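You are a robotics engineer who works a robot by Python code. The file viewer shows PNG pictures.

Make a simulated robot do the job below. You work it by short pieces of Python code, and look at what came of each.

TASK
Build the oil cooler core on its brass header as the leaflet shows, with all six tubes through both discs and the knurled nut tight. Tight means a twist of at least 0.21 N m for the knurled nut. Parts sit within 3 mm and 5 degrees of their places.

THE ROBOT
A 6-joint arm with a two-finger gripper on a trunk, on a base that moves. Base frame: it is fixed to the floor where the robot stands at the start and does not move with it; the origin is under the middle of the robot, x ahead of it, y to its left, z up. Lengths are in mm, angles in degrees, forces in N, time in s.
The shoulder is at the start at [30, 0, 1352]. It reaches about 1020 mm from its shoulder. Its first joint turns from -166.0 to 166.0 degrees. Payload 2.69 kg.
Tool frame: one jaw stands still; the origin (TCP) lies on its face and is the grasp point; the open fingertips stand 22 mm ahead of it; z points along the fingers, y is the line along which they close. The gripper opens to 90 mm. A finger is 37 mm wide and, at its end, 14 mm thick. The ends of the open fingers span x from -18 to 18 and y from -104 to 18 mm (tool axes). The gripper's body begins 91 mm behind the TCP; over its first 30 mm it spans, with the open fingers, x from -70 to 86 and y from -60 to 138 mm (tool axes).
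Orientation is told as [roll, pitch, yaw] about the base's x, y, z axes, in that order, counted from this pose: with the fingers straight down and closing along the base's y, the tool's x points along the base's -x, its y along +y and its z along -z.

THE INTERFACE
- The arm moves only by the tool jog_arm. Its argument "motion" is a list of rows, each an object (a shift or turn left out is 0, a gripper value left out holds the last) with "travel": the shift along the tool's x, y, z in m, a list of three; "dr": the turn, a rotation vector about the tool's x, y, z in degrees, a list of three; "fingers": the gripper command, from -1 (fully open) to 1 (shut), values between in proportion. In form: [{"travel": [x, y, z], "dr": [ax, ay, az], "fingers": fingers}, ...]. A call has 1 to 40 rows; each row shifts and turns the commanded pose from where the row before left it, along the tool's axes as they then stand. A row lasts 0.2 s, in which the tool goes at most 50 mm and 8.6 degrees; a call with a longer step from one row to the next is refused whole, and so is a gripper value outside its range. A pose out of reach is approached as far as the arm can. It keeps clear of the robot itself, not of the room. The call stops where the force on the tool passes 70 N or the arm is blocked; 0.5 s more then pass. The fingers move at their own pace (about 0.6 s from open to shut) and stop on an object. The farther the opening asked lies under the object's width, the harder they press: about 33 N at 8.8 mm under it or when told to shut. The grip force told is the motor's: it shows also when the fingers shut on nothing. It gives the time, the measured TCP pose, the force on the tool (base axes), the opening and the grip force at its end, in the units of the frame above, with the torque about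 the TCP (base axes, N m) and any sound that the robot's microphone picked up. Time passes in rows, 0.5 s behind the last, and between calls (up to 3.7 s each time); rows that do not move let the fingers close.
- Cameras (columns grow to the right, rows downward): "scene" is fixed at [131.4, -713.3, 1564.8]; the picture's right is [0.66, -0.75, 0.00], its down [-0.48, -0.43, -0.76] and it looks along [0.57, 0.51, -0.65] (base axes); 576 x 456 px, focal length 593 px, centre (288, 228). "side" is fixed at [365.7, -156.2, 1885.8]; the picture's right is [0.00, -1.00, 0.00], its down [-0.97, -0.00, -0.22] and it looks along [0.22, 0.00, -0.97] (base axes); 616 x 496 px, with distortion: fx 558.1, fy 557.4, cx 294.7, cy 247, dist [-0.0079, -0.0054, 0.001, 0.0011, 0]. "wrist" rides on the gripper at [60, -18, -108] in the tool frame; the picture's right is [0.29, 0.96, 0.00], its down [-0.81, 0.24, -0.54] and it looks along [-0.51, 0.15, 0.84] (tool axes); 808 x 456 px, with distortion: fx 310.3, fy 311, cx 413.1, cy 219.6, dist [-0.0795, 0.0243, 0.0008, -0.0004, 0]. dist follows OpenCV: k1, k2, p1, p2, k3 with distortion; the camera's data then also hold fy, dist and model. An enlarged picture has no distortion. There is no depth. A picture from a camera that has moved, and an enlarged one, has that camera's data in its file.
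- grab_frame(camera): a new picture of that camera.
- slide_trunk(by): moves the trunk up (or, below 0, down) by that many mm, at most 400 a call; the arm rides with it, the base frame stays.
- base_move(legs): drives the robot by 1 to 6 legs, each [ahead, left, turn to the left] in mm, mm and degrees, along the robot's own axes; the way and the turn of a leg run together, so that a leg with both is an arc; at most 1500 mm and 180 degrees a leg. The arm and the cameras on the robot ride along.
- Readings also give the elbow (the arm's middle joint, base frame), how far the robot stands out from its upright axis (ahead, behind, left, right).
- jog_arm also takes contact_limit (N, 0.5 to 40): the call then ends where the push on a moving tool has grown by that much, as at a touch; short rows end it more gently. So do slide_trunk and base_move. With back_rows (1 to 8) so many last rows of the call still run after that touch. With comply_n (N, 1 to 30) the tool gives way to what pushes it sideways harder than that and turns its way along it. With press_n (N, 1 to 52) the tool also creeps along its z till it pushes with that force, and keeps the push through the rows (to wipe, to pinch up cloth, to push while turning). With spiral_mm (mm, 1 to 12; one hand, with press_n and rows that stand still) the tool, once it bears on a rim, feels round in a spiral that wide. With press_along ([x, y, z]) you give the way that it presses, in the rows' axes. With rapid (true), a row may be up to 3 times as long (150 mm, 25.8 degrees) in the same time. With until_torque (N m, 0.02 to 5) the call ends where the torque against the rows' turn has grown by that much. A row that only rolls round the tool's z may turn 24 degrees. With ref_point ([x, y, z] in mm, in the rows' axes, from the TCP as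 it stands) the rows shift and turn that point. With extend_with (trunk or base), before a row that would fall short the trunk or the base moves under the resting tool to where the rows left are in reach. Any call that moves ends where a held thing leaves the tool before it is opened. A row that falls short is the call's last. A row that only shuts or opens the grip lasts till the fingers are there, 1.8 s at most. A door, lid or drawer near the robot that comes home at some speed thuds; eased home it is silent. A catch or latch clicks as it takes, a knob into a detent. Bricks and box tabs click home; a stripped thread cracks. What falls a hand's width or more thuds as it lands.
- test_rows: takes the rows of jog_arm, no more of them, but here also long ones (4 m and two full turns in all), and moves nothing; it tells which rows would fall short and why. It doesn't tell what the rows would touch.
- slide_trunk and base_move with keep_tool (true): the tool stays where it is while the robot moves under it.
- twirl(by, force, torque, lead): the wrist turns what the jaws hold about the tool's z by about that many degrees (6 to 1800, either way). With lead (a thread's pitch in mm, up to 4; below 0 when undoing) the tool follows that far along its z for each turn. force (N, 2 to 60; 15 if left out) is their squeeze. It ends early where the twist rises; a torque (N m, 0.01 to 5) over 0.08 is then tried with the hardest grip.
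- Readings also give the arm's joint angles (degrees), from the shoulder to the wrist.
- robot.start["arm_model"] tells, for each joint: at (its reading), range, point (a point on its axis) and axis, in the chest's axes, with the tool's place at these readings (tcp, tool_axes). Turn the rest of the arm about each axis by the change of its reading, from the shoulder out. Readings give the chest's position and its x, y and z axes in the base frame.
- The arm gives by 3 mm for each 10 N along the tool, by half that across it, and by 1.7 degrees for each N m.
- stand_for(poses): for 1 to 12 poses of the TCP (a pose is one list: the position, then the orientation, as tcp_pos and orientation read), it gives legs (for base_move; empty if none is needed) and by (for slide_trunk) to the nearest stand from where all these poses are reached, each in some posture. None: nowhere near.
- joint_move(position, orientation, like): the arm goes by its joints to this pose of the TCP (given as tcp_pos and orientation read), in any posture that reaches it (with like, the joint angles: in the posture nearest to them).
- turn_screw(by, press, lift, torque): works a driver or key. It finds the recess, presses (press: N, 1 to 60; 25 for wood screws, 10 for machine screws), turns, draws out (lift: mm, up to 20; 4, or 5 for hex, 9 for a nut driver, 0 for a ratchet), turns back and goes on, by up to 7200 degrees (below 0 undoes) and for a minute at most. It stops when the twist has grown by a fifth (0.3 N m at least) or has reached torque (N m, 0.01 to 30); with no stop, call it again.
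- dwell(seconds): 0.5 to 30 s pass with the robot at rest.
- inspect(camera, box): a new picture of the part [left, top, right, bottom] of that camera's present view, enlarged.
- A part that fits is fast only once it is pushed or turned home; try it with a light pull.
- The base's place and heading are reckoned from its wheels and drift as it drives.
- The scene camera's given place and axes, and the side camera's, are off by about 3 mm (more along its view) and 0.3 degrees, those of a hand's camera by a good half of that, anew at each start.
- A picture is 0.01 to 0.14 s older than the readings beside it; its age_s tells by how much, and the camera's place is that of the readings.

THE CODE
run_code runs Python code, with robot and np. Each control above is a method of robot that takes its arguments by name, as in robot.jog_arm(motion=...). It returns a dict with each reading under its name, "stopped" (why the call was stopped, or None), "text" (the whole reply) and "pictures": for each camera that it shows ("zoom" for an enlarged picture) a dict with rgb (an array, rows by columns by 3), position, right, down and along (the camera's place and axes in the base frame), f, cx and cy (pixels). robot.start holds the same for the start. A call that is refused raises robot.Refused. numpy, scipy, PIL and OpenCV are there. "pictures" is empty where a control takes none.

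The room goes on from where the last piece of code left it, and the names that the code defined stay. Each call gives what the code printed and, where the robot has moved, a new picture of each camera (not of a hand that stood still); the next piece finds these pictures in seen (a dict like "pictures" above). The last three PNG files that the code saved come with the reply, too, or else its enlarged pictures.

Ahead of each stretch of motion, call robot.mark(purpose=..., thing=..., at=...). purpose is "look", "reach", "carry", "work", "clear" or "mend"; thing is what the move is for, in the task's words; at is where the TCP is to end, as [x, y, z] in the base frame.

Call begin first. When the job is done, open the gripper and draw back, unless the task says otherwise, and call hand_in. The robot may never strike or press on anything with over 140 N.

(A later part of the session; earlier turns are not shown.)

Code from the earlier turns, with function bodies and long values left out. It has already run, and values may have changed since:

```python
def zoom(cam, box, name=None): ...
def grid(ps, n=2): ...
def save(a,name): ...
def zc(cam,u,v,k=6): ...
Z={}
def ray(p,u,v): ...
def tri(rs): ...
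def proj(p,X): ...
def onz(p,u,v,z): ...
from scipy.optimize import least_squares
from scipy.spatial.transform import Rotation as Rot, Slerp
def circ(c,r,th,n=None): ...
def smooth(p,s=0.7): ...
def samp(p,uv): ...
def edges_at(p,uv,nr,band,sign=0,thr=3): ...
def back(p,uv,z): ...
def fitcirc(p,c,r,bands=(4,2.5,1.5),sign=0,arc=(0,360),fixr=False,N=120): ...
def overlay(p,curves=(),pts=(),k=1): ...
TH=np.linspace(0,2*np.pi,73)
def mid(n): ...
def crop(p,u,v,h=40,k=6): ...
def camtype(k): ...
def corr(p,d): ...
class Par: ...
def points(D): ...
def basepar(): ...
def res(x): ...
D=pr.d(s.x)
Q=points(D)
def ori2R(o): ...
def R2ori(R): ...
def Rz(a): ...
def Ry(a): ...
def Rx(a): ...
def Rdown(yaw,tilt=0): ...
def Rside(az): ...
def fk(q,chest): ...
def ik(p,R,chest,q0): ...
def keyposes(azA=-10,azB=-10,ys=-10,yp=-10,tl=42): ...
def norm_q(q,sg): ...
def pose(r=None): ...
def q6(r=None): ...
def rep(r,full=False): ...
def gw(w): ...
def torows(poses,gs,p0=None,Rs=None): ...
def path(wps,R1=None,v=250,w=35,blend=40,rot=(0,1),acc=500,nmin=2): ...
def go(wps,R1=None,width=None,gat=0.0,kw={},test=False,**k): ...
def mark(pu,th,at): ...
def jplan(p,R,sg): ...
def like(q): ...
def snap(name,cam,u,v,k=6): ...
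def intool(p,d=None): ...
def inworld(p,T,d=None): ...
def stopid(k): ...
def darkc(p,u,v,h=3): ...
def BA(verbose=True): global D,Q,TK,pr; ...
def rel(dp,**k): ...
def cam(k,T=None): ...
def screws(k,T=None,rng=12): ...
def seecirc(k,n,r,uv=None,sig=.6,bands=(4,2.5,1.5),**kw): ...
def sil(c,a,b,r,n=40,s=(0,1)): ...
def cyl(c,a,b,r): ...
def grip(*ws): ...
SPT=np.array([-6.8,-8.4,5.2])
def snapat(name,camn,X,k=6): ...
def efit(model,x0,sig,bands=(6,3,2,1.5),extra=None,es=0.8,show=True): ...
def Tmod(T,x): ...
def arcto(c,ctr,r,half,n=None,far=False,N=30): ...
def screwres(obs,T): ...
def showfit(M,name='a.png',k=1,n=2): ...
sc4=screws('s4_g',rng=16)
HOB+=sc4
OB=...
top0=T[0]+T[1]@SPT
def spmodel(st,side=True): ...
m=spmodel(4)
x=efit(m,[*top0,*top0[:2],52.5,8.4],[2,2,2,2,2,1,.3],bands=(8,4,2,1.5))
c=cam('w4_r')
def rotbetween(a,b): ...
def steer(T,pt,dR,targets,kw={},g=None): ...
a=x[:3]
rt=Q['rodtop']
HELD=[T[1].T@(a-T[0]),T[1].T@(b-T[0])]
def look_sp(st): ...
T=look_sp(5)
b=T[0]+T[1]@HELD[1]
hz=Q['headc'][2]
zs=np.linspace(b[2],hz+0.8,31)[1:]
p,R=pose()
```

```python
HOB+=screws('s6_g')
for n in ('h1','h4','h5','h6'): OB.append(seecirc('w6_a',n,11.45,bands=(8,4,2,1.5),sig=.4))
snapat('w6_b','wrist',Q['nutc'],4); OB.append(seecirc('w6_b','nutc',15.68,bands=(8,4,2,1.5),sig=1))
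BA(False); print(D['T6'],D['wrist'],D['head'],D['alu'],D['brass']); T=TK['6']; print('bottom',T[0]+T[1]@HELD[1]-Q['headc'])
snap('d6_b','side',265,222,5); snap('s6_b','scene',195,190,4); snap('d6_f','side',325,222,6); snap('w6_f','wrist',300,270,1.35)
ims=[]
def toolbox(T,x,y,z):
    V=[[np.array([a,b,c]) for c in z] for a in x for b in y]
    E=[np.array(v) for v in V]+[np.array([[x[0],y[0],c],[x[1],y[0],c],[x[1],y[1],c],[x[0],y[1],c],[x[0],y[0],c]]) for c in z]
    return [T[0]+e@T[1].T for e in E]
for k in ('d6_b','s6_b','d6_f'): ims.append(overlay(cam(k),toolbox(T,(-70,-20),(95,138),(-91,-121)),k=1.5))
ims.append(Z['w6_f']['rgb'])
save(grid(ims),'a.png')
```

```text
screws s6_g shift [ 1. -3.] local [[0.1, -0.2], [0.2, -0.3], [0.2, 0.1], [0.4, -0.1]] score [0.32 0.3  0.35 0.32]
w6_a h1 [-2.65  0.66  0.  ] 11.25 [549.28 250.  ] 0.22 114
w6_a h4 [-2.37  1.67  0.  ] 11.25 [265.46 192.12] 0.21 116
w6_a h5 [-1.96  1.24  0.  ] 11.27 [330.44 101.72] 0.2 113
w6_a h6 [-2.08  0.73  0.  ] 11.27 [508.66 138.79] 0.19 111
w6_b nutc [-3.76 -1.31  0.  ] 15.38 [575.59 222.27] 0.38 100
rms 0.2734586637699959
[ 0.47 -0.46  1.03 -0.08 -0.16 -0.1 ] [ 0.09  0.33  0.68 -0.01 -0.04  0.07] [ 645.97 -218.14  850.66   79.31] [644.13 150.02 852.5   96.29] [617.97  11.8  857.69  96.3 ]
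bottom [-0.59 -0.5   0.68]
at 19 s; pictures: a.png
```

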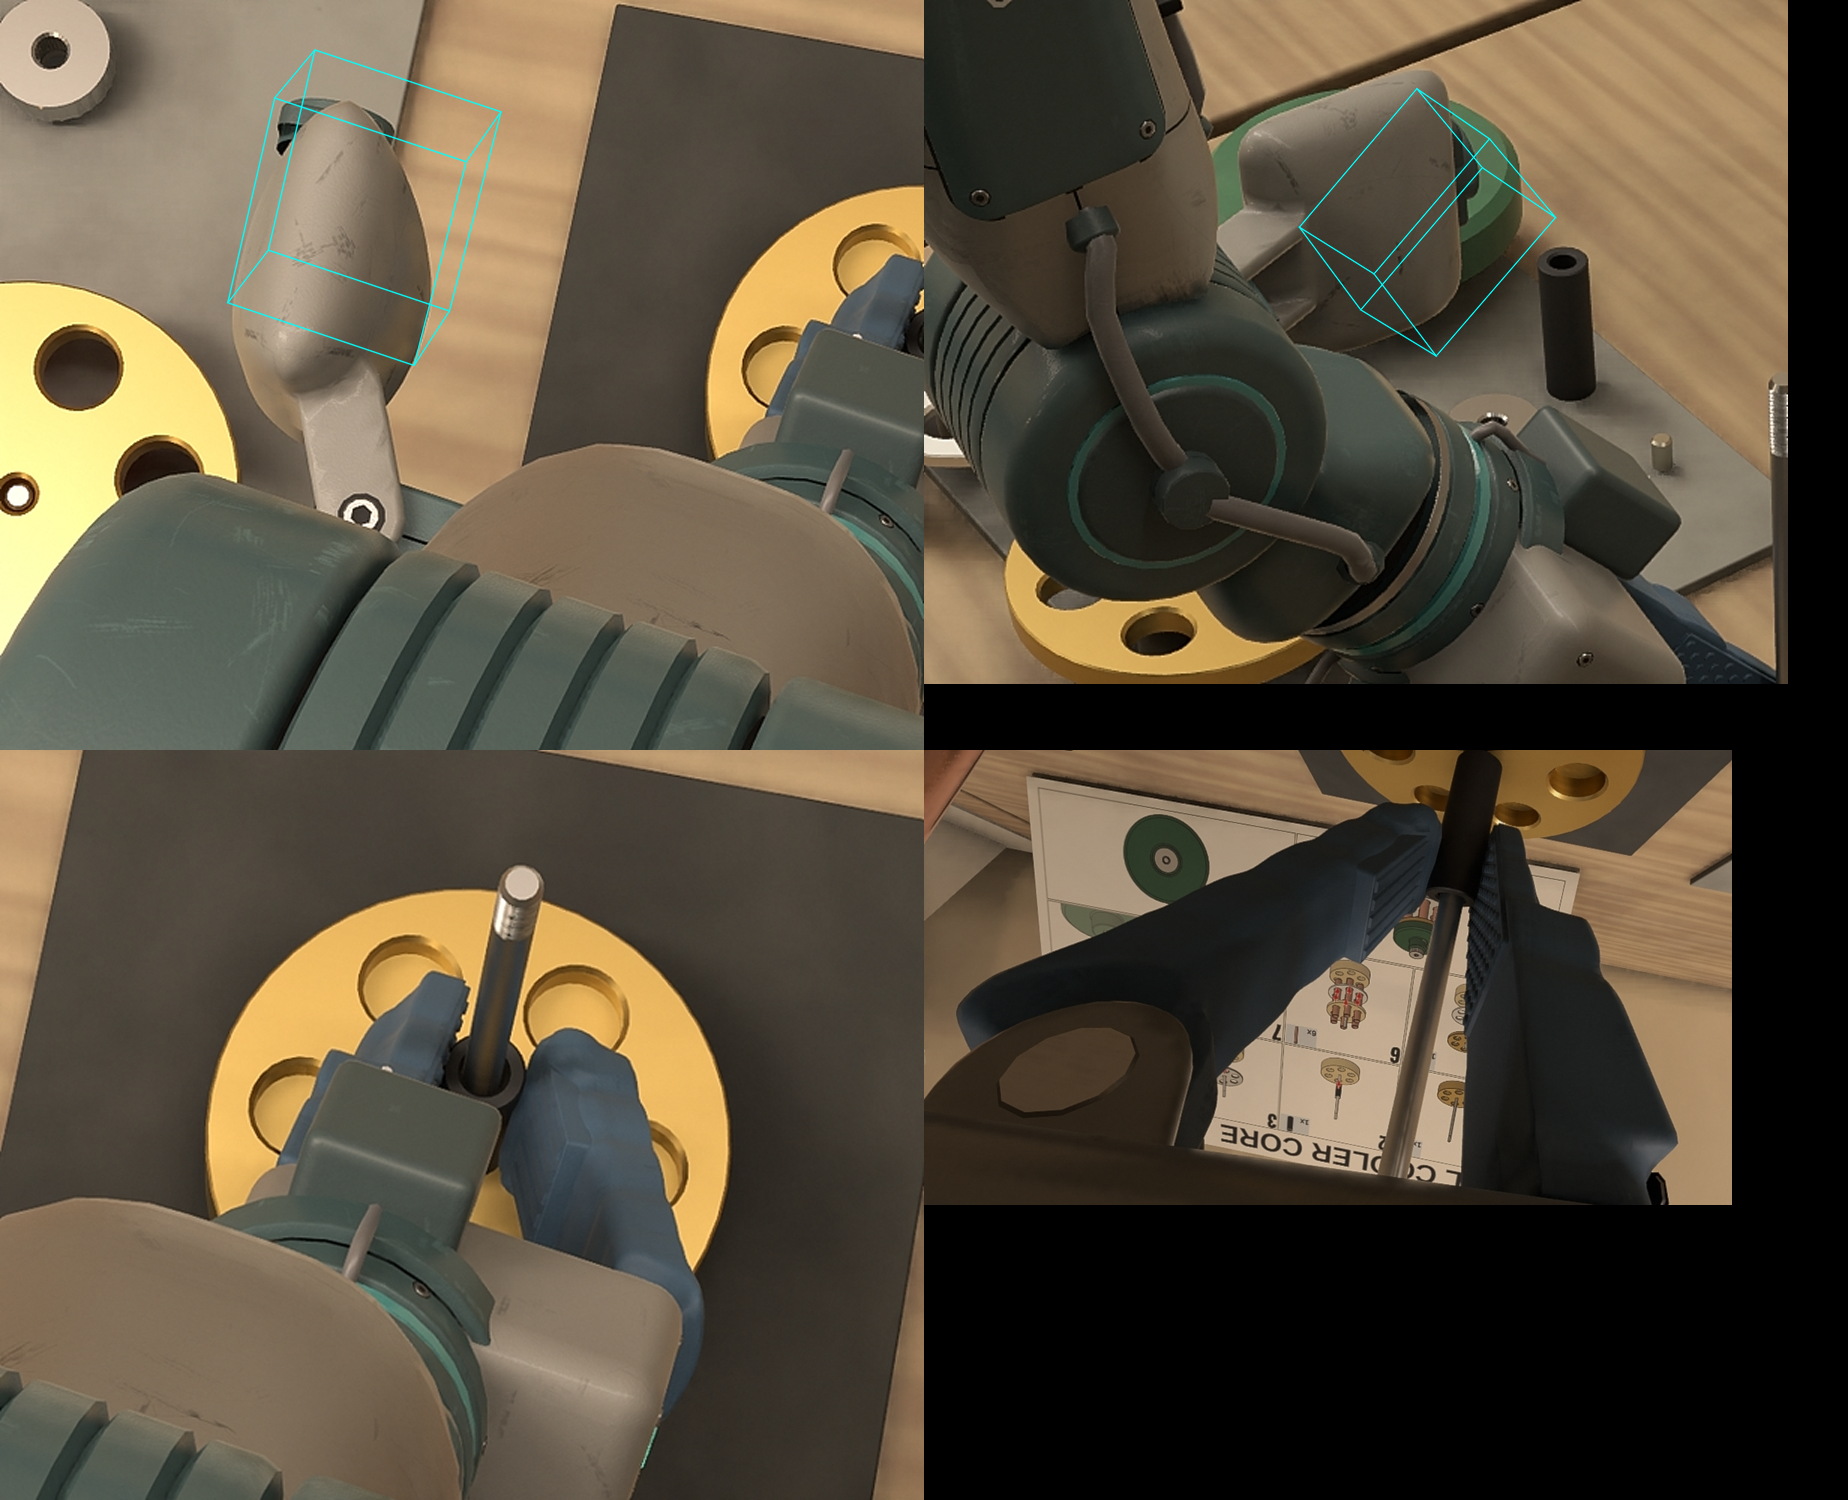

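```python
def totool(T,X): return T[1].T@(X-T[0])
def hitplane(c,uv,ax,val,T=None):
    o,d=ray(c,*uv)
    if T is not None: o=totool(T,o); d=T[1].T@d
    return o+d*(val-o[ax])/d[ax]
cf=intool(Z['w6_f'],D['wrist'])
print('moving finger outer edge')
for uv in [(1415,803),(1385,805),(1345,828),(1290,845),(1240,880),(1150,912),(1060,945),(990,965),(958,1010)]:
    print(uv,hitplane(cf,(uv[0]-924,uv[1]-750),0,17))
print('hub',[hitplane(cf,(1068-924,1072-750),0,xx) for xx in (14,17,20)])
print('fixed finger back')
for uv in [(1518,832),(1540,908),(1590,928),(1600,970),(1640,1040),(1677,1138)]:
    print(uv,hitplane(cf,(uv[0]-924,uv[1]-750),0,17))
print('side view moving finger')
for uv in [(580,1030),(628,1062),(660,1170),(685,1255),(703,1320)]:
    print(uv,hitplane(cam('d6_f'),(uv[0]/1.5,(uv[1]-750)/1.5),0,-17,T))
print('side view fixed finger')
for uv in [(430,972),(385,1010),(355,1057),(328,1050),(280,1160)]:
    print(uv,hitplane(cam('d6_f'),(uv[0]/1.5,(uv[1]-750)/1.5),0,-17,T))
print('housing')
X,e=tri([ray(cam('d6_b'),348/1.5,104/1.5),ray(cam('s6_b'),(1437-924)/1.5,78/1.5)]); print(totool(T,X),e)
for uv in [(1437,78),(1455,130),(1478,160),(1475,195),(1462,280),(1448,315),(1410,337),(1340,348)]:
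    print(uv,[hitplane(cam('s6_b'),((uv[0]-924)/1.5,uv[1]/1.5),1,yy,T) for yy in (110,120,130)])
print('plate corner',tri([ray(cam('s_nut'),1117-576,360),ray(cam('d_nut'),588,207)]))
print('mat corner',tri([ray(cam('s6_r'),358,464-456),ray(cam('d6_b'),618/1.5,5/1.5)]))
snap('d6_e1','side',105,262); snap('d6_e2','side',520,345); snap('s6_e1','scene',100,215); snap('s6_e2','scene',230,395)
save(grid([Z[k]['rgb'] for k in ('d6_e1','d6_e2','s6_e1','s6_e2')]),'a.png')
```

```text
moving finger outer edge
(1415, 803) [ 17.   -27.02  16.16]
(1385, 805) [ 17.   -34.67   7.04]
(1345, 828) [ 17.   -39.7  -15.77]
(1290, 845) [ 17.   -46.61 -31.  ]
(1240, 880) [ 17.   -48.38 -47.5 ]
(1150, 912) [ 17.   -54.21 -60.39]
(1060, 945) [ 17.   -58.19 -69.62]
(990, 965) [ 17.   -61.21 -74.37]
(958, 1010) [ 17.   -58.55 -80.24]
hub [array([ 14.  , -47.52, -82.82]), array([ 17.  , -45.55, -84.46]), array([ 20.  , -43.59, -86.09])]
fixed finger back
(1518, 832) [17.    7.61 17.04]
(1540, 908) [ 17.     9.16 -29.95]
(1590, 928) [ 17.    21.01 -33.14]
(1600, 970) [ 17.    19.32 -48.27]
(1640, 1040) [ 17.    21.92 -64.6 ]
(1677, 1138) [ 17.    21.3  -80.29]
side view moving finger
(580, 1030) [-17.   -24.11  16.07]
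(628, 1062) [-17.   -35.43   8.64]
(660, 1170) [-17.   -47.84 -34.49]
(685, 1255) [-17.   -56.93 -66.23]
(703, 1320) [-17.   -63.34 -89.44]
side view fixed finger
(430, 972) [-17.     8.82  19.86]
(385, 1010) [-17.    14.15  -4.55]
(355, 1057) [-17.    15.83 -29.71]
(328, 1050) [-17.    21.27 -30.58]
(280, 1160) [-17.    20.86 -82.44]
housing
[ -78.64  120.5  -131.46] [0.22456409853866924, 0.22456409853900336]
(1437, 78) [array([ -80.19,  110.  , -139.64]), array([ -78.53,  120.  , -131.98]), array([ -76.88,  130.  , -124.32])]
(1455, 130) [array([ -71.52,  110.  , -124.12]), array([ -69.75,  120.  , -116.26]), array([ -67.98,  130.  , -108.39])]
(1478, 160) [array([ -68.34,  110.  , -111.74]), array([ -66.52,  120.  , -103.71]), array([-64.71, 130.  , -95.68])]
(1475, 195) [array([ -59.97,  110.  , -104.77]), array([-58.04, 120.  , -96.65]), array([-56.11, 130.  , -88.52])]
(1462, 280) [array([-38.29, 110.  , -88.98]), array([-36.07, 120.  , -80.64]), array([-33.85, 130.  , -72.3 ])]
(1448, 315) [array([-27.87, 110.  , -84.66]), array([-25.51, 120.  , -76.27]), array([-23.15, 130.  , -67.87])]
(1410, 337) [array([-16.94, 110.  , -89.78]), array([-14.43, 120.  , -81.45]), array([-11.93, 130.  , -73.12])]
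(1340, 348) [array([  -4.1 ,  110.  , -105.81]), array([ -1.42, 120.  , -97.69]), array([  1.26, 130.  , -89.58])]
plate corner (array([791.95, -91.97, 821.89]), [0.10586315258310962, 0.10586315258328574])
mat corner (array([ 762.5 , -138.59,  820.12]), [0.031085112991041025, 0.031085112990807996])
at 19 s; pictures: a.png
```

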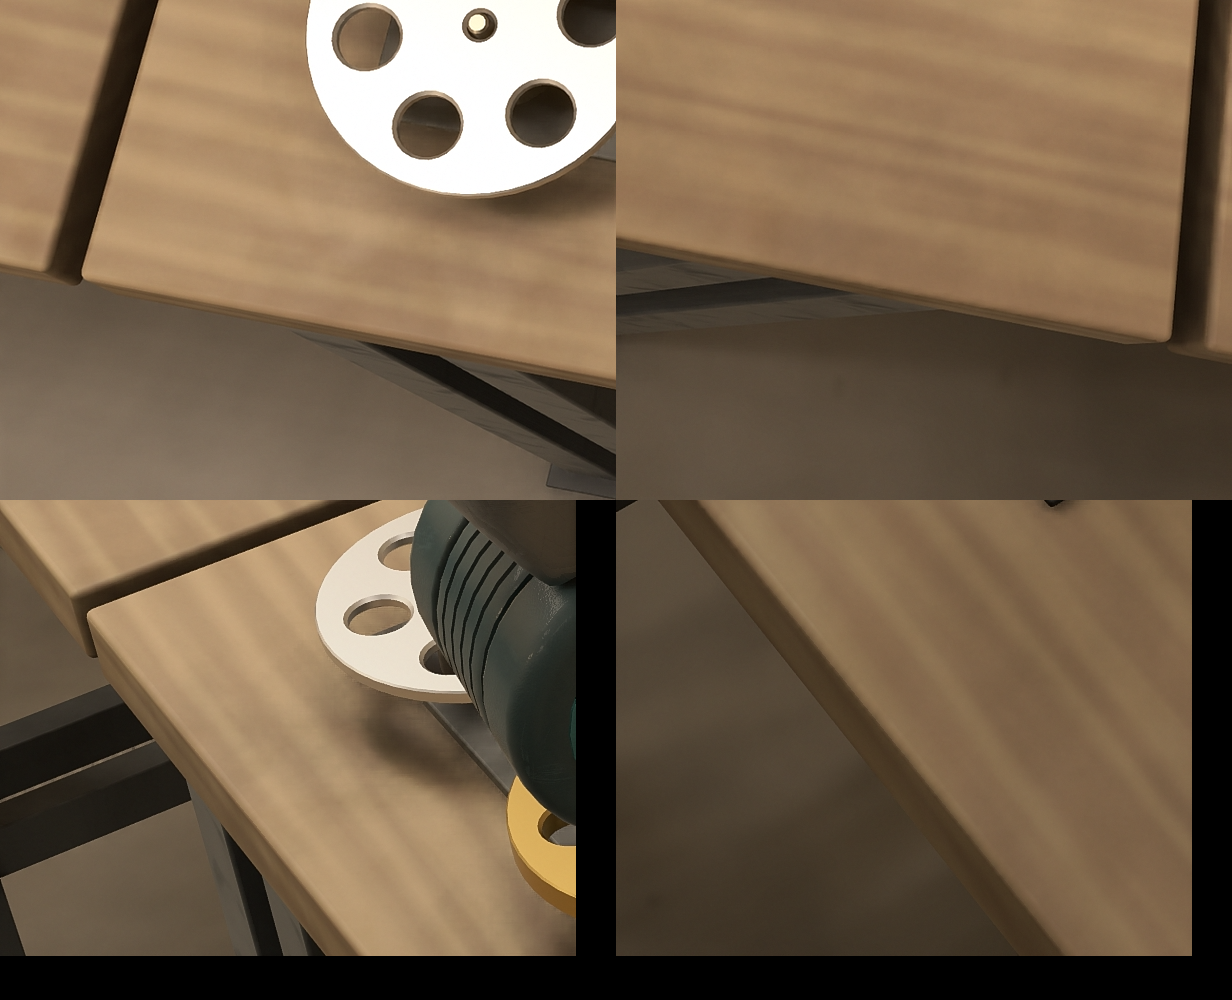

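```python
ZT=818.0
e1=hitplane(cam('d6_e1'),(85,277),2,ZT); e2=hitplane(cam('d6_e2'),(1168-616,342),2,ZT); print(e1,e2,tri([ray(cam('d6_e1'),84,277),ray(cam('s6_e1'),88,612-500)]))
TA=-10.68; TN=Rz(TA)[:,0]; TE=float(e1@TN); print('edge',e1@TN,e2@TN,[round(Q[n]@TN-TE,1) for n in('aluc','brassc','headc')])
def boxpts(x,y,z,h=7):
    g=[np.linspace(a,b,max(2,int(abs(b-a)/h)+1)) for a,b in(x,y,z)]; G=np.stack(np.meshgrid(*g,indexing='ij'),-1)
    m=np.ones(G.shape[:3],bool); m[1:-1,1:-1,1:-1]=False; return G[m]
def prism(prof,hw):
    prof=np.array(prof,float); o=[]
    for a,b in zip(prof,np.roll(prof,-1,0)): o+=list(np.linspace(a,b,max(2,int(np.linalg.norm(b-a)/4)+1)))
    return np.array([[x,y,z] for x in np.linspace(-hw,hw,9) for y,z in o])
def rod_pts(a,b,r):
    n=np.array(b,float)-a; return np.concatenate([circ(np.array(a)+t*n,r,TH[::4],n+1e-6) for t in np.linspace(0,1,12)])
FIX=prism([(0,21),(9,21),(15,-5),(21,-31),(22,-90),(0,-90)],17)
BODY={'servo':boxpts((-23,23),(-61,25),(-91,-135)),'box':boxpts((-52,-20),(-5,30),(-85,-125)),'cam':boxpts((45,90),(-42,5),(-92,-138)),'beige':boxpts((-82,2),(92,140),(-78,-170)),'barm':boxpts((-25,10),(30,110),(-140,-190)),'wrist':np.r_[rod_pts([0,0,-125],[0,0,-190],42),rod_pts([0,0,-190],[0,0,-290],58)]}
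def movf(w):
    pv=np.array([-45.5,-84.5]); pr_=np.array([(-16.5,10),(-19,16),(-27,17),(-35.5,8.5),(-61.5,-74),(-63,-88),(-32,-88),(-28,-28)])-pv
    a=np.arcsin((45.5-w-1)/101.6)-np.arcsin(29/101.6); c,s=np.cos(a),np.sin(a)
    return prism(pr_@np.array([[c,-s],[s,c]])+pv,18.5)
def sdcyl(X,c,r,z0,z1):
    a=np.hypot(X[:,0]-c[0],X[:,1]-c[1])-r; b=np.maximum(z0-X[:,2],X[:,2]-z1)
    return np.minimum(np.maximum(a,b),0)+np.hypot(np.maximum(a,0),np.maximum(b,0))
def sdtable(X):
    a=TE-X@TN; b=np.maximum(X[:,2]-ZT,740-X[:,2]); return np.minimum(np.maximum(a,b),0)+np.hypot(np.maximum(a,0),np.maximum(b,0))
def sdleaf(X):
    o=np.array([796,-168,818.]); u=np.array([741,-587,818.])-o; v=np.array([946,-187,1080.])-o
    s=np.clip((X-o)@u/(u@u),0,1); t=np.clip((X-o)@v/(v@v),0,1); return np.linalg.norm(X-o-s[:,None]*u-t[:,None]*v,axis=1)
OBST={'rod':(Q['headc'],4,850,1026),'head':(Q['headc'],56,818,851),'sp_lo':(Q['headc'],8.5,850,904),'alu':(Q['aluc'],56,848.5,852.5),'pedA':(Q['aluc'],22,818,848.5),'brass':(Q['brassc'],56,848.5,857.7),'pedB':(Q['brassc'],22,818,848.5),'cap':(Q['capc'],57,848,870),'knob':(Q['capc'],18.7,868,888),'nut':(Q['nutc'],16.3,820,838.5),'sp1':(Q['sp1'],8.5,820,875.3)}
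for n in 'ABCDEF': OBST['t'+n]=(Q['t'+n],9,818,956)
def clear(ps,w,held=None,top=7,skip=()):
    best={}; ws=np.broadcast_to(w,(len(ps),)); pp=[]
    for i in range(len(ps)):
        if i>0:
            sl=Slerp([0,1],Rot.from_matrix([ps[i-1][1],ps[i][1]]))
            for t in(.25,.5,.75): pp.append((i,ps[i-1][0]*(1-t)+ps[i][0]*t,sl(t).as_matrix()))
        pp.append((i,*ps[i]))
    MF={float(x):movf(x) for x in set(ws)}
    for i,p,R in pp:
        parts=dict(BODY,fix=FIX,mov=MF[float(ws[i])])
        if held is not None: parts['held']=held
        for pn,X in parts.items():
            X=p+X@R.T
            for on,d in [('table',sdtable(X).min()),('leaf',sdleaf(X).min())]+[(on,sdcyl(X,*o).min()) for on,o in OBST.items() if on not in skip]:
                if d<best.get((pn,on),(1e9,))[0]: best[(pn,on)]=(round(float(d),1),i)
    print(len(ps),'rows;',sorted([(v[0],k,v[1]) for k,v in best.items()])[:top])
def Rpinch(az,tl): return Rz(az)@Ry(tl)@Rside(0)
TIP=np.array([0,0,21.])
def pinchpose(c,az,tl,d,up): R=Rpinch(az,tl); return c+Rz(az)@[-d,0,up]-R@TIP,R
preA,RA=pinchpose(Q['aluc'],6.3,17,70,3); print(preA,R2ori(RA))
p,R=pose(); h=Rz(-19.5)
wps=[p+h@[-75,4,22],[525,20,925],preA-Rz(6.3)@[22,0,-6],preA]
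ps=go(wps,RA,blend=[35,70,20],rot=(.1,.92),w=42,test=True); clear(ps,[26]*6+[12]*(len(ps)-6))
clear([pinchpose(Q['aluc'],6.3,17,d,u) for d,u in((70,3),(55,2),(30,1))],12)
```

```text
[568.01 283.76 818.  ] [ 389.55 -657.55  818.  ] (array([568.37, 284.44, 816.97]), [0.18217285611143116, 0.1821728561114384])
edge 505.58064981876015 504.6579746508575 [np.float64(99.6), np.float64(99.5), np.float64(169.6)]
[554.6  140.13 861.64] [ 73.    0.  -83.7]
18 every row is in reach
18 rows; [(0.0, ('fix', 'sp_lo'), 0), (4.5, ('fix', 'rod'), 0), (9.2, ('mov', 'sp_lo'), 1), (9.8, ('mov', 'table'), 17), (13.5, ('mov', 'rod'), 2), (14.3, ('fix', 'alu'), 17), (24.8, ('box', 'rod'), 0)]
3 rows; [(1.0, ('fix', 'alu'), 2), (3.7, ('mov', 'alu'), 2), (6.0, ('mov', 'table'), 2), (9.4, ('fix', 'pedA'), 2), (18.3, ('mov', 'pedA'), 2), (35.5, ('fix', 'table'), 2), (43.0, ('servo', 'table'), 2)]
at 19 s; pictures: scene, wrist, side
```

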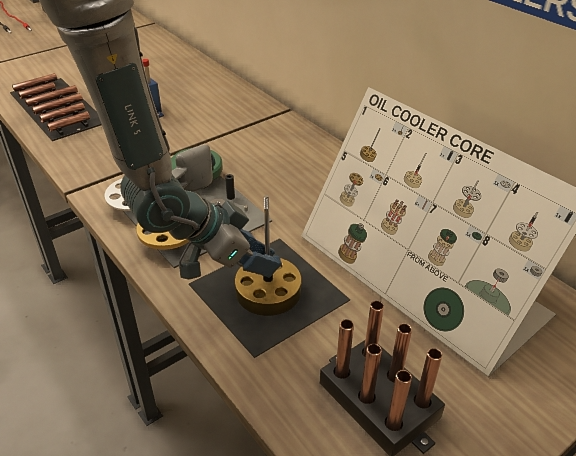

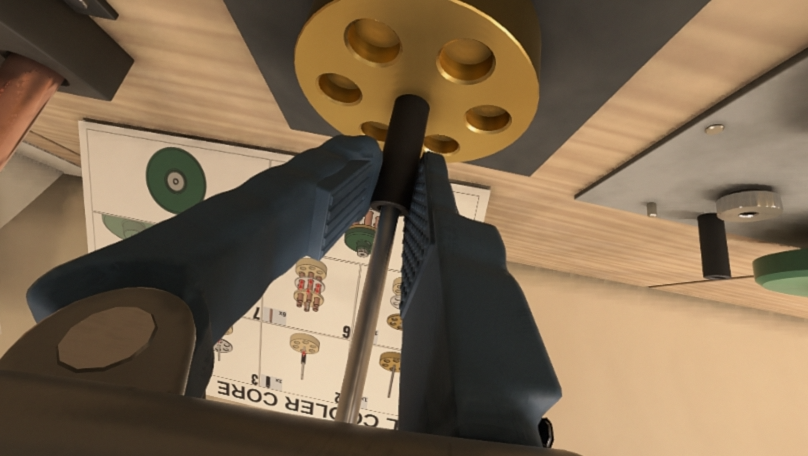

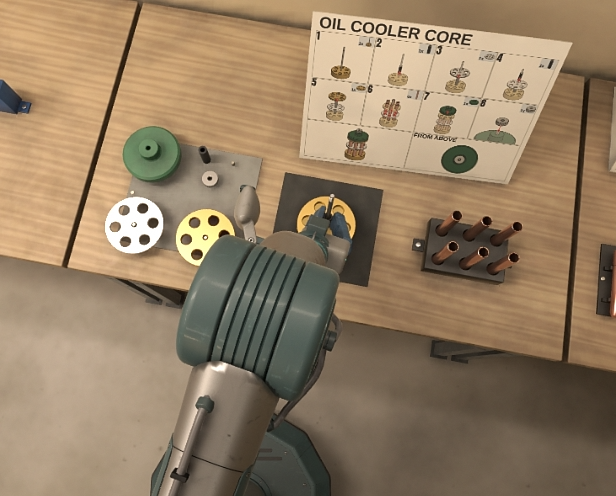

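```python
def release(width,wps,R1=None,**k):
    ps=path(wps,R1,**k)
    return rep(robot.jog_arm(motion=[{'fingers':gw(width)}]+torows(ps,[None]*len(ps))))
p,R=pose(); b1=p+h@[-55,4,20]
mark('clear','first spacer',b1)
r=release(27,[p+h@[-10,3,4],b1],blend=6)
preA,RA=pinchpose(Q['aluc'],6.3,17,72,5)
mark('reach','silver disc',pinchpose(Q['aluc'],6.3,17,30,0.5)[0])
wps=[b1+[-40,40,8],[520,30,915],preA-Rz(6.3)@[22,0,-6],preA]
ps=path(wps,RA,blend=[35,70,20],rot=(0,.92),w=42); clear(ps,27,top=4)
r=go(wps,RA,blend=[35,70,20],rot=(0,.92),w=42,width=12.3,gat=.3)
p,R=pose()
snapat('w7_a','wrist',Q['aluc'],2); snapat('s7_g','scene',p); snapat('d7_g','side',p+[15,0,0])
save(grid([Z[k]['rgb'] for k in ('w7_a','s7_g','d7_g')]),'a.png')
```

```text
t 21.0 tcp [589.9, -186.6, 924.1] ori [1.0, -41.3, -19.6] F [0.1, -0.8, 0.4] T [0.02, 0.02, 0.01] w 26.5 g 0.0 stop None {"joints allow a turn about the tool's z of": [170.0, -170.0]}
16 rows; [(-1.3, ('mov', 'table'), 15), (16.8, ('fix', 'alu'), 15), (33.9, ('mov', 'alu'), 15), (34.1, ('mov', 'brass'), 10)]
t 25.1 tcp [550.8, 138.8, 863.6] ori [72.9, 0.0, -83.8] F [1.0, 0.9, 0.9] T [-0.02, 0.01, -0.01] w 12.4 g 0.0 stop None {"joints allow a turn about the tool's z of": [70.0, -260.0]}
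at 25 s; pictures: scene, wrist, side, a.png
```

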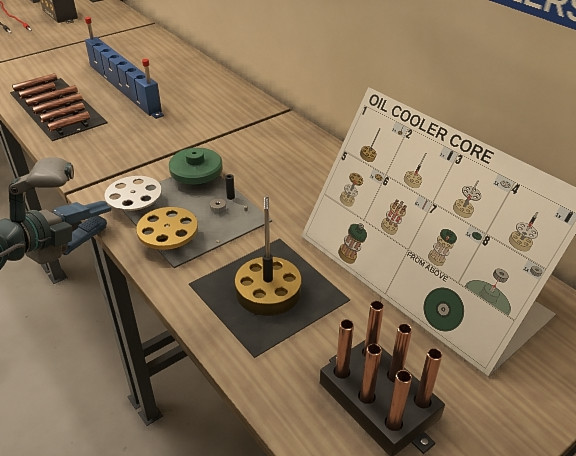

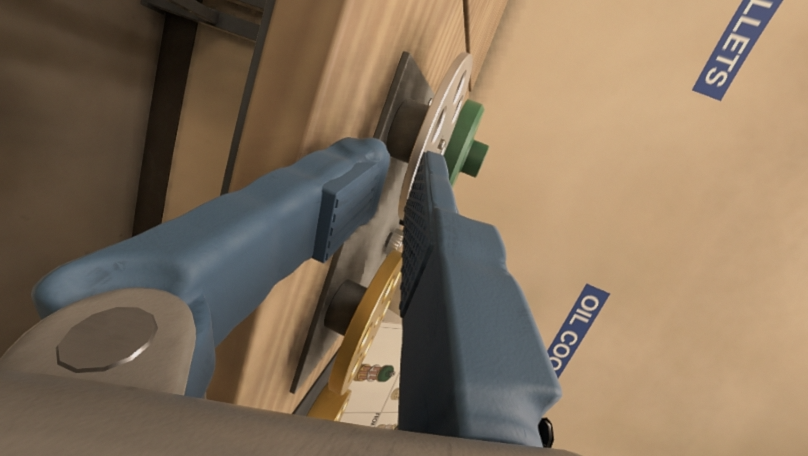

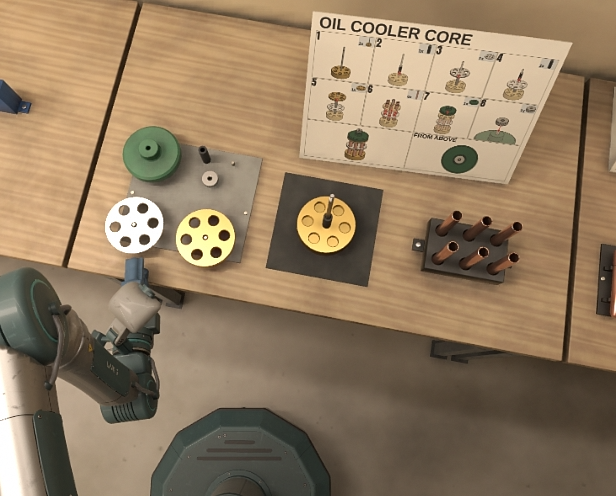

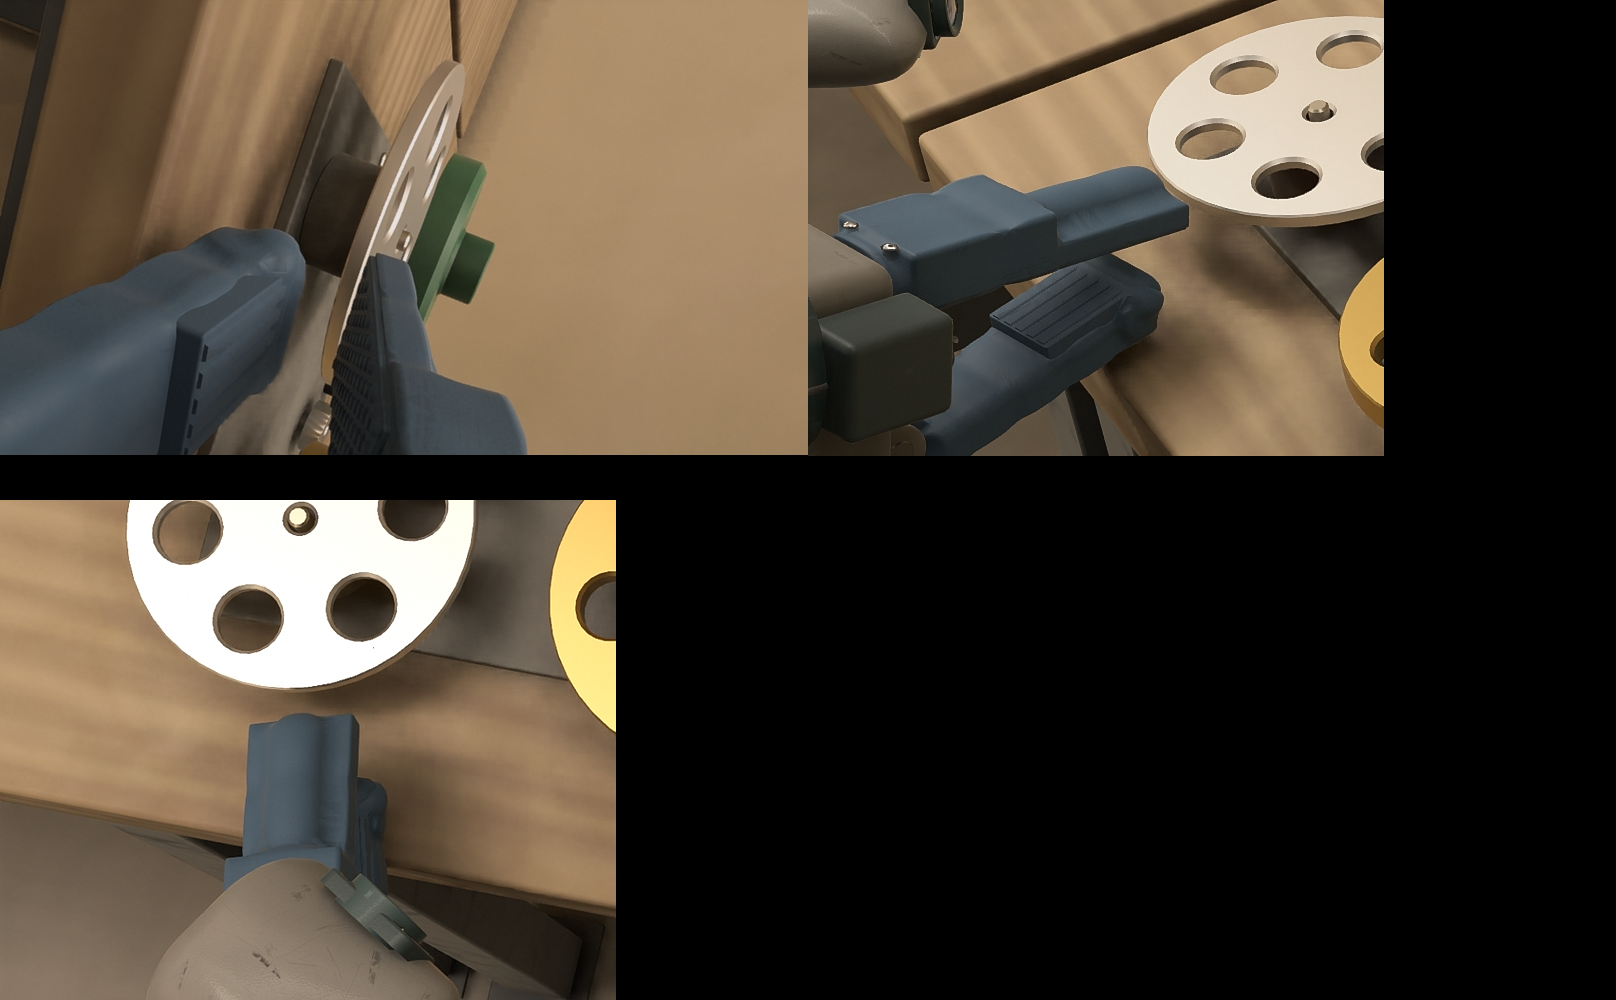

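```python
snapat('w7_b','wrist',Q['brassc']-[0,0,10],2.5)
for k in Z: smooth(Z[k])
# thickness of the discs, the cap and the nut from the first scene pictures
for k,n,r0,t0 in(('s_alu','aluc',56,3.5),('s_brass','brassc',56,8.5),('s_cap','capc',56.5,38.5),('s_nut','nutc',16.2,11),('s_head','headc',56,30)):
    c=cam(k); xx=efit(lambda x:[(c,arcto(c,Q[n]-[0,0,x[0]],x[1],85,N=80))],[t0,r0],[3,1],bands=(3,2,1.5),show=False); print(n,xx)
T0=pose()
def m7(x):
    T=Tmod(T0,x); a=cam('w7_a',T); b=cam('w7_b',T)
    return [(a,arcto(a,Q['aluc']-[0,0,3.7],55.9,(-70,50),N=60)),(a,arcto(a,Q['aluc']-[0,0,.3],55.8,(-135,-68))),(b,arcto(b,Q['brassc']-[0,0,8.8],55.9,(-15,78),N=60)),(b,arcto(b,Q['brassc']-[0,0,.3],55.8,(72,170)))]+[(a,X) for X in sil(a,Q['capc']-[0,0,2],Q['capc']-[0,0,12],18.7,n=15)]+[(a,arcto(a,Q['capc']-[0,0,.3],18.5,70))]
ims=[]
for k in ('s7_g','d7_g'):
    c=cam(k); ims.append(overlay(c,[T0[0]+np.array([[17,0,21],[-17,0,21],[-17,0,-46],[17,0,-46],[17,0,21.]])@T0[1].T],pts=[proj(c,T0[0]+movf(12.4)[movf(12.4)[:,0]<-18]@T0[1].T)],k=2))
save(grid(ims,1),'b.png')
showfit(m7(np.zeros(6)),k=2,n=1)
```

```text
aluc [ 4.72 56.05]
brassc [ 9.7  56.04]
capc [40.41 56.04]
nutc [11.16 15.64]
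headc [29.58 56.13]
at 25 s; pictures: b.png, a.png
```

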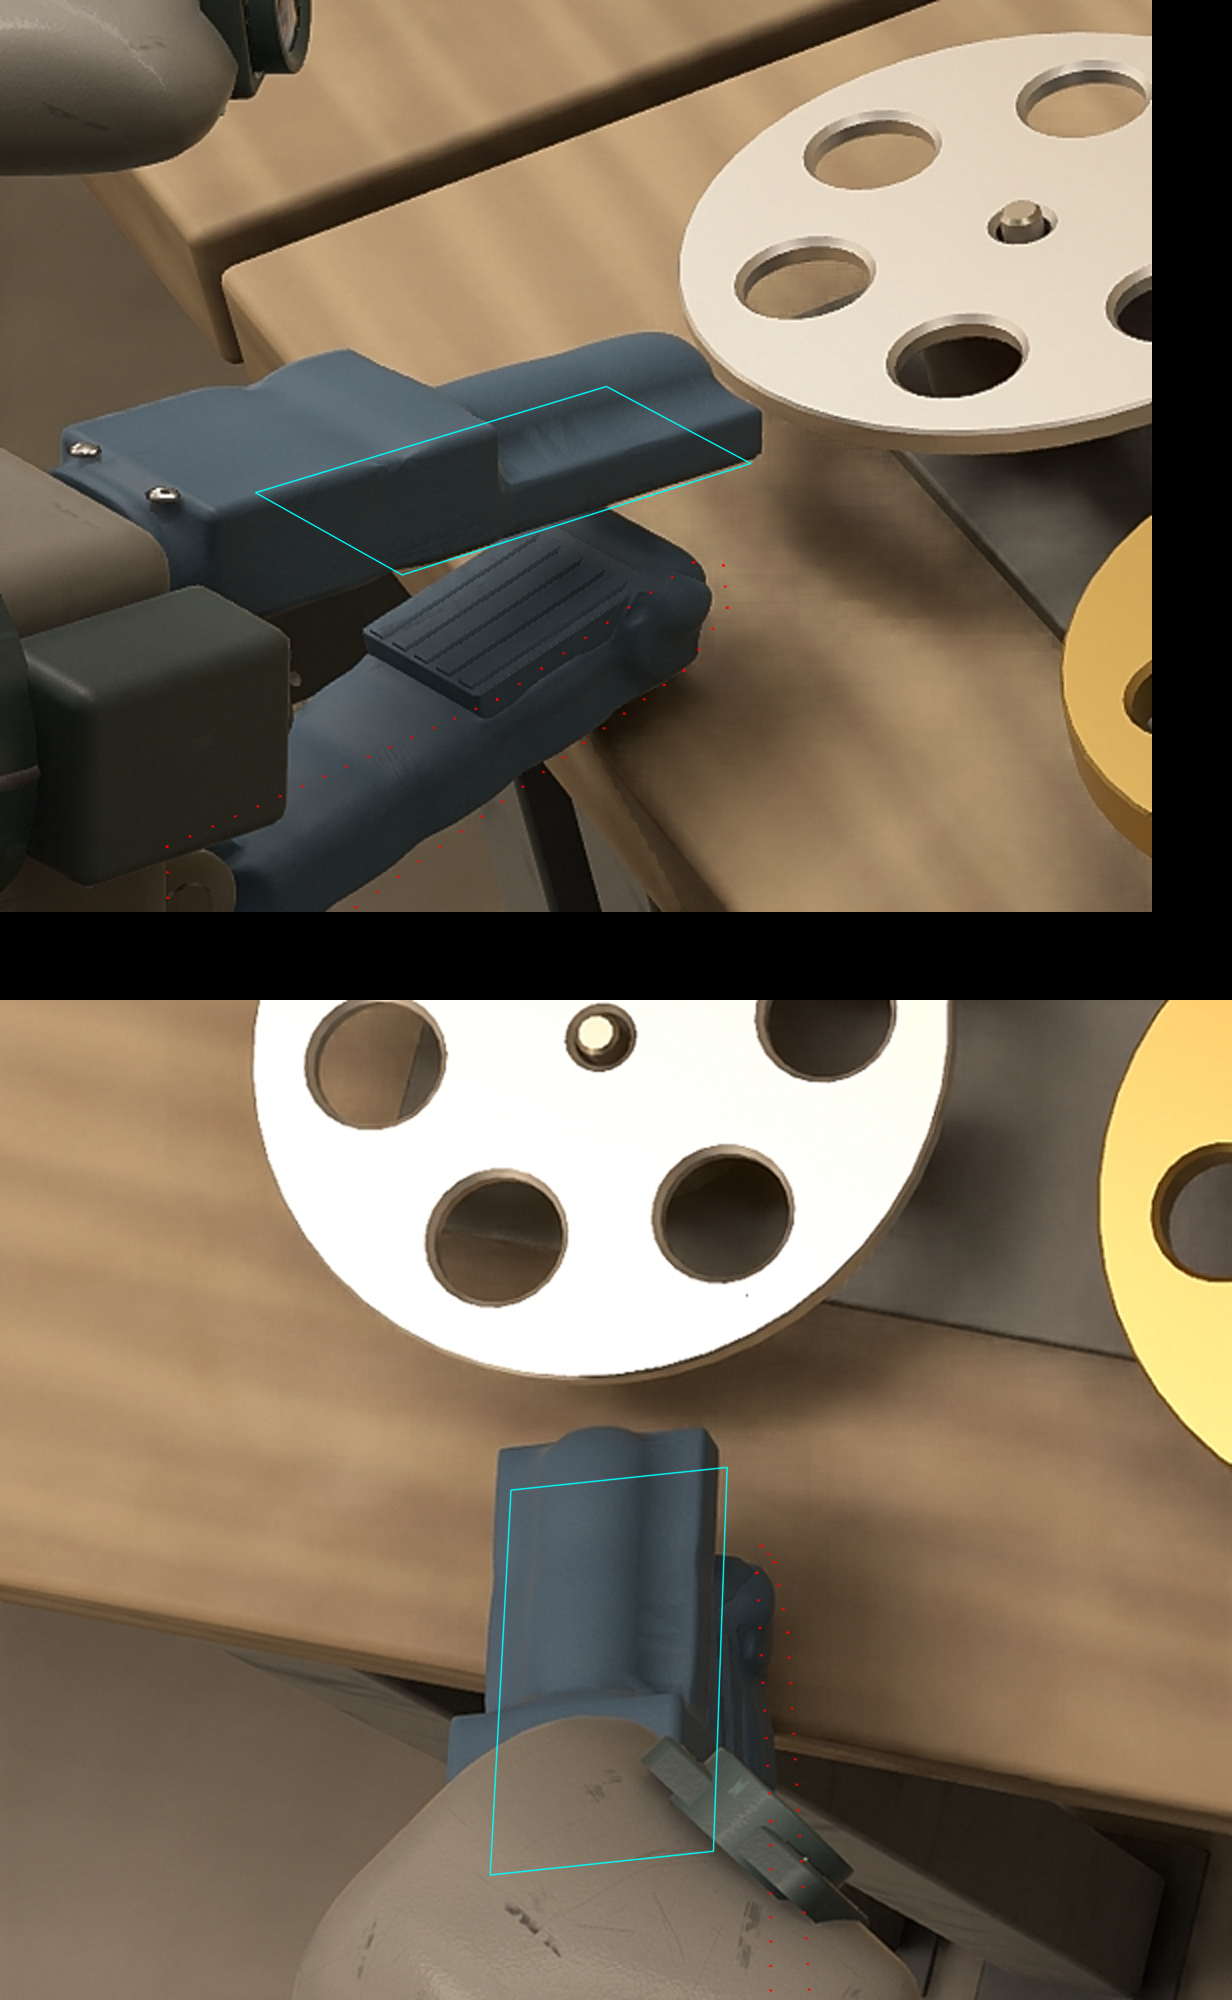

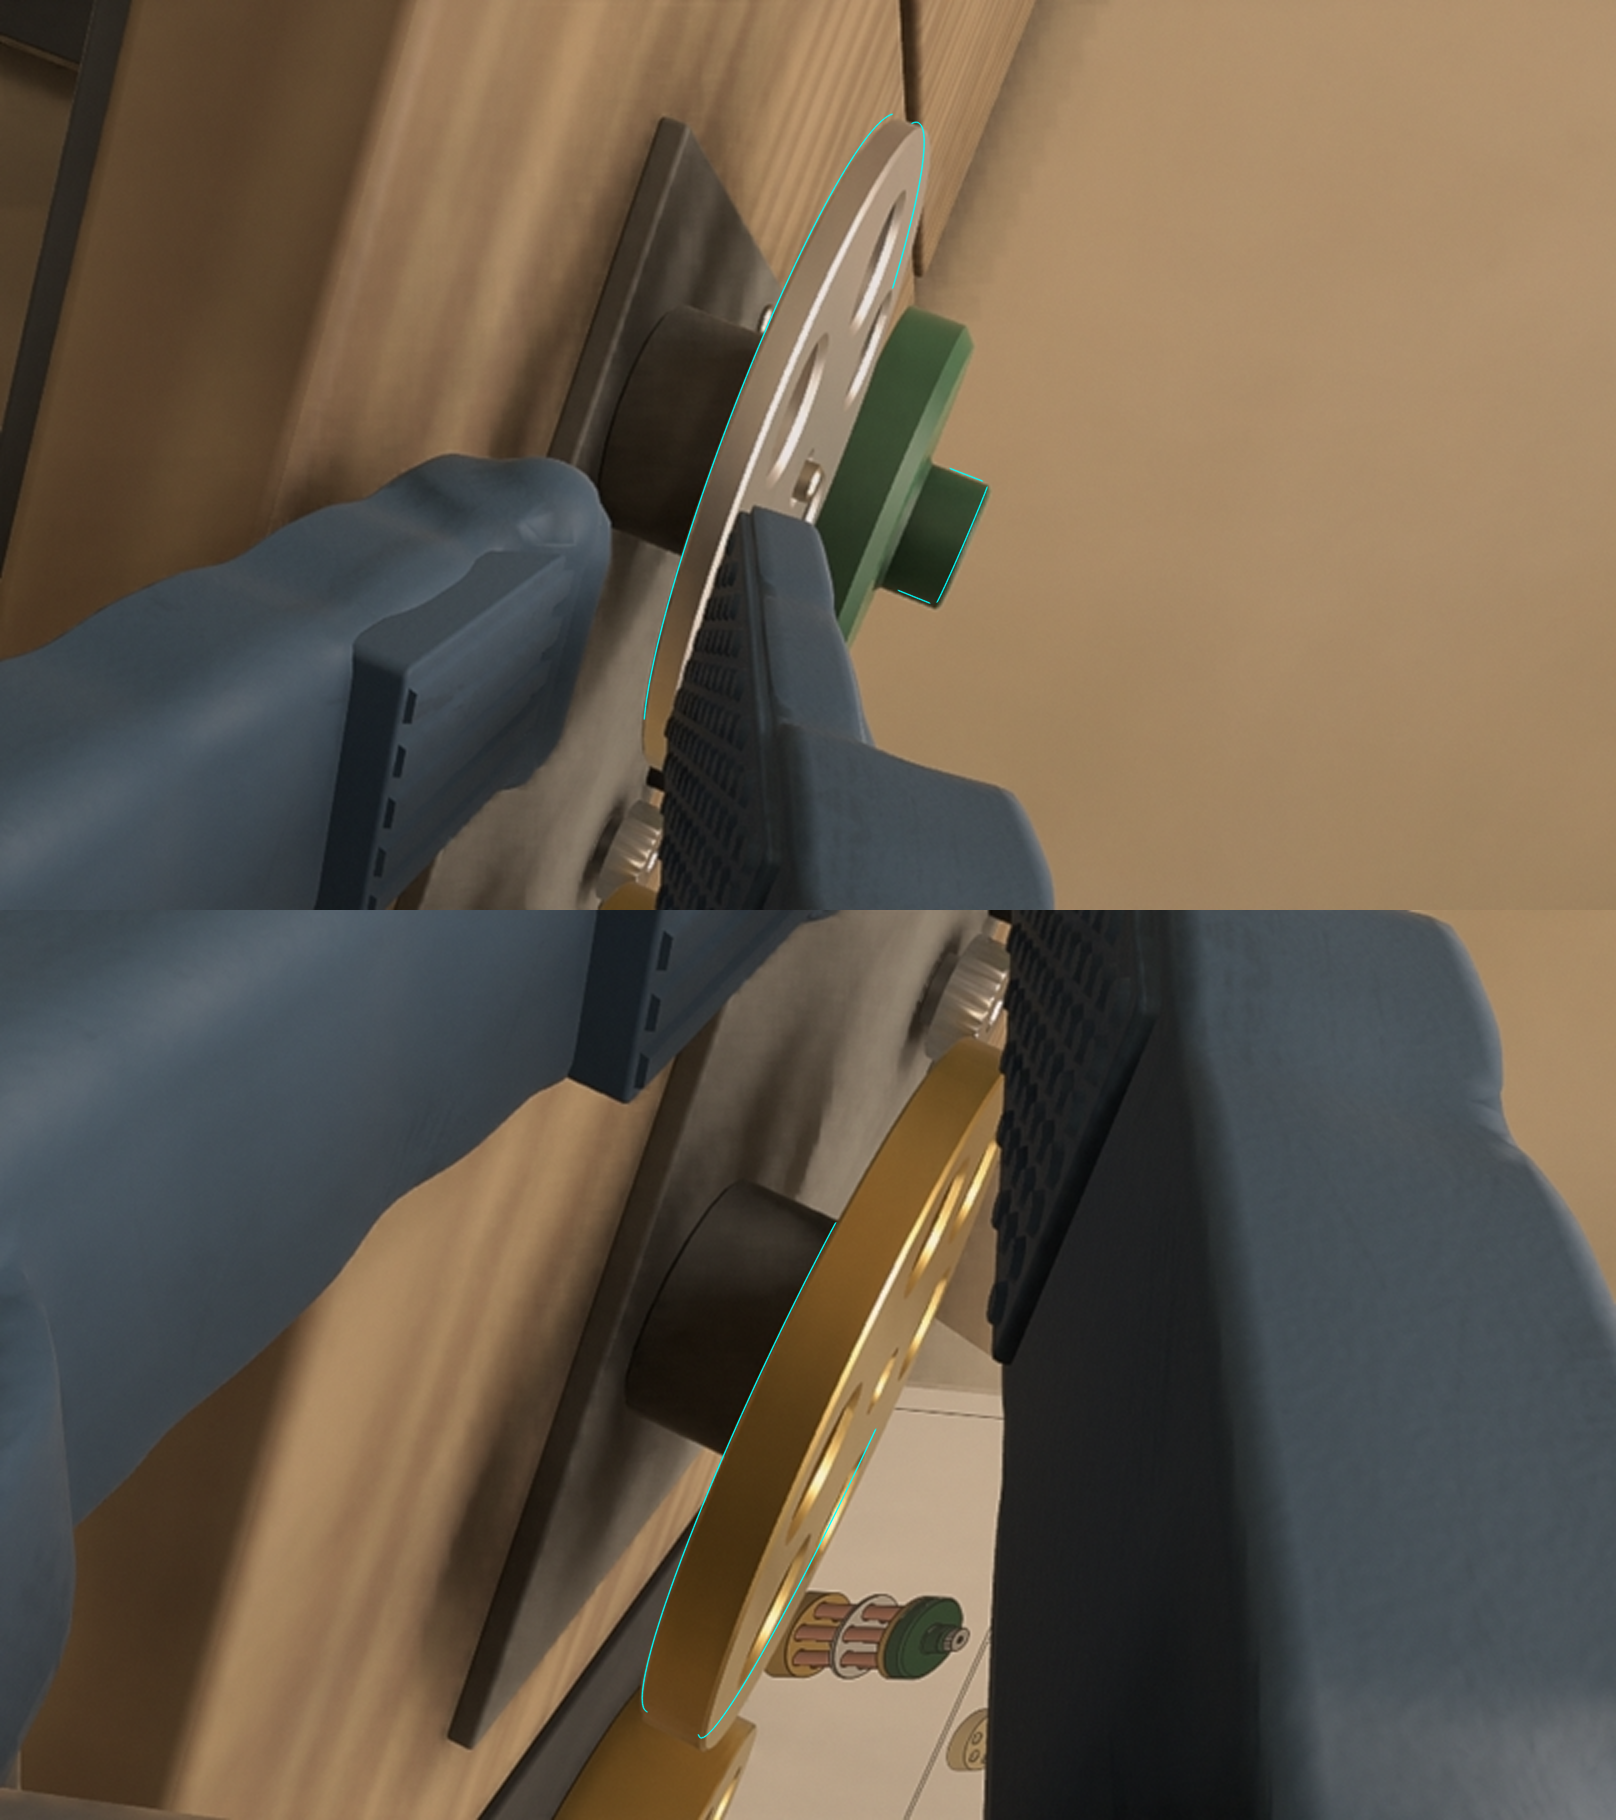

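```python
def m7(x):
    T=Tmod(T0,x); a=cam('w7_a',T); b=cam('w7_b',T)
    return [(a,arcto(a,Q['aluc']-[0,0,5.1],55.6,(-55,45),N=60)),(a,arcto(a,Q['aluc']-[0,0,.1],55.7,(-135,-75))),(b,arcto(b,Q['brassc']-[0,0,10.2],55.6,(-50,65),N=60)),(b,arcto(b,Q['brassc']-[0,0,.1],55.7,(78,170)))]+[(a,X) for X in sil(a,Q['capc']-[0,0,2],Q['capc']-[0,0,12],18.7,n=15)]+[(a,X) for X in sil(a,Q['aluc']-[0,0,18],Q['aluc']-[0,0,27],x[6],n=15)]+[(b,X) for X in sil(b,Q['brassc']-[0,0,20],Q['brassc']-[0,0,33],x[6],n=15)]
x=efit(m7,[1,1,0,0,0,0,20],[1.5]*3+[.2]*3+[3],bands=(8,5,3,1.5))
T=TK['7']=Tmod(T0,x); showfit(m7(x))
X,e=tri([ray(cam('s7_g'),760/2,409/2),ray(cam('d7_g'),707/2,430/2)]); print('corner',totool(T,X),e)
print('left corner',hitplane(cam('d7_g'),(499/2,450/2),1,totool(T,X)[1],T))
print('tip rel disc',Rz(-6.3)@(T[0]+T[1]@TIP-Q['aluc']), R2ori(T[1]))
```

```text
curves [(59, -0.03), (29, 0.01), (56, 0.05), (28, -0.03), (15, 0.24), (15, -0.2), (15, -0.75), (15, 0.16), (15, 0.05), (15, -0.2)]
x [ 0.84  0.92 -1.47 -0.02 -0.04 -0.06 19.86] sd [0.1  0.1  0.05 0.02 0.04 0.04 0.04]
corner [-16.88   9.78  21.81] [0.010743989516603783, 0.010743989516723831]
left corner [15.66  9.78 22.1 ]
tip rel disc [-72.99  -0.15   3.47] [ 72.94  -0.02 -83.86]
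at 25 s; pictures: a.png
```

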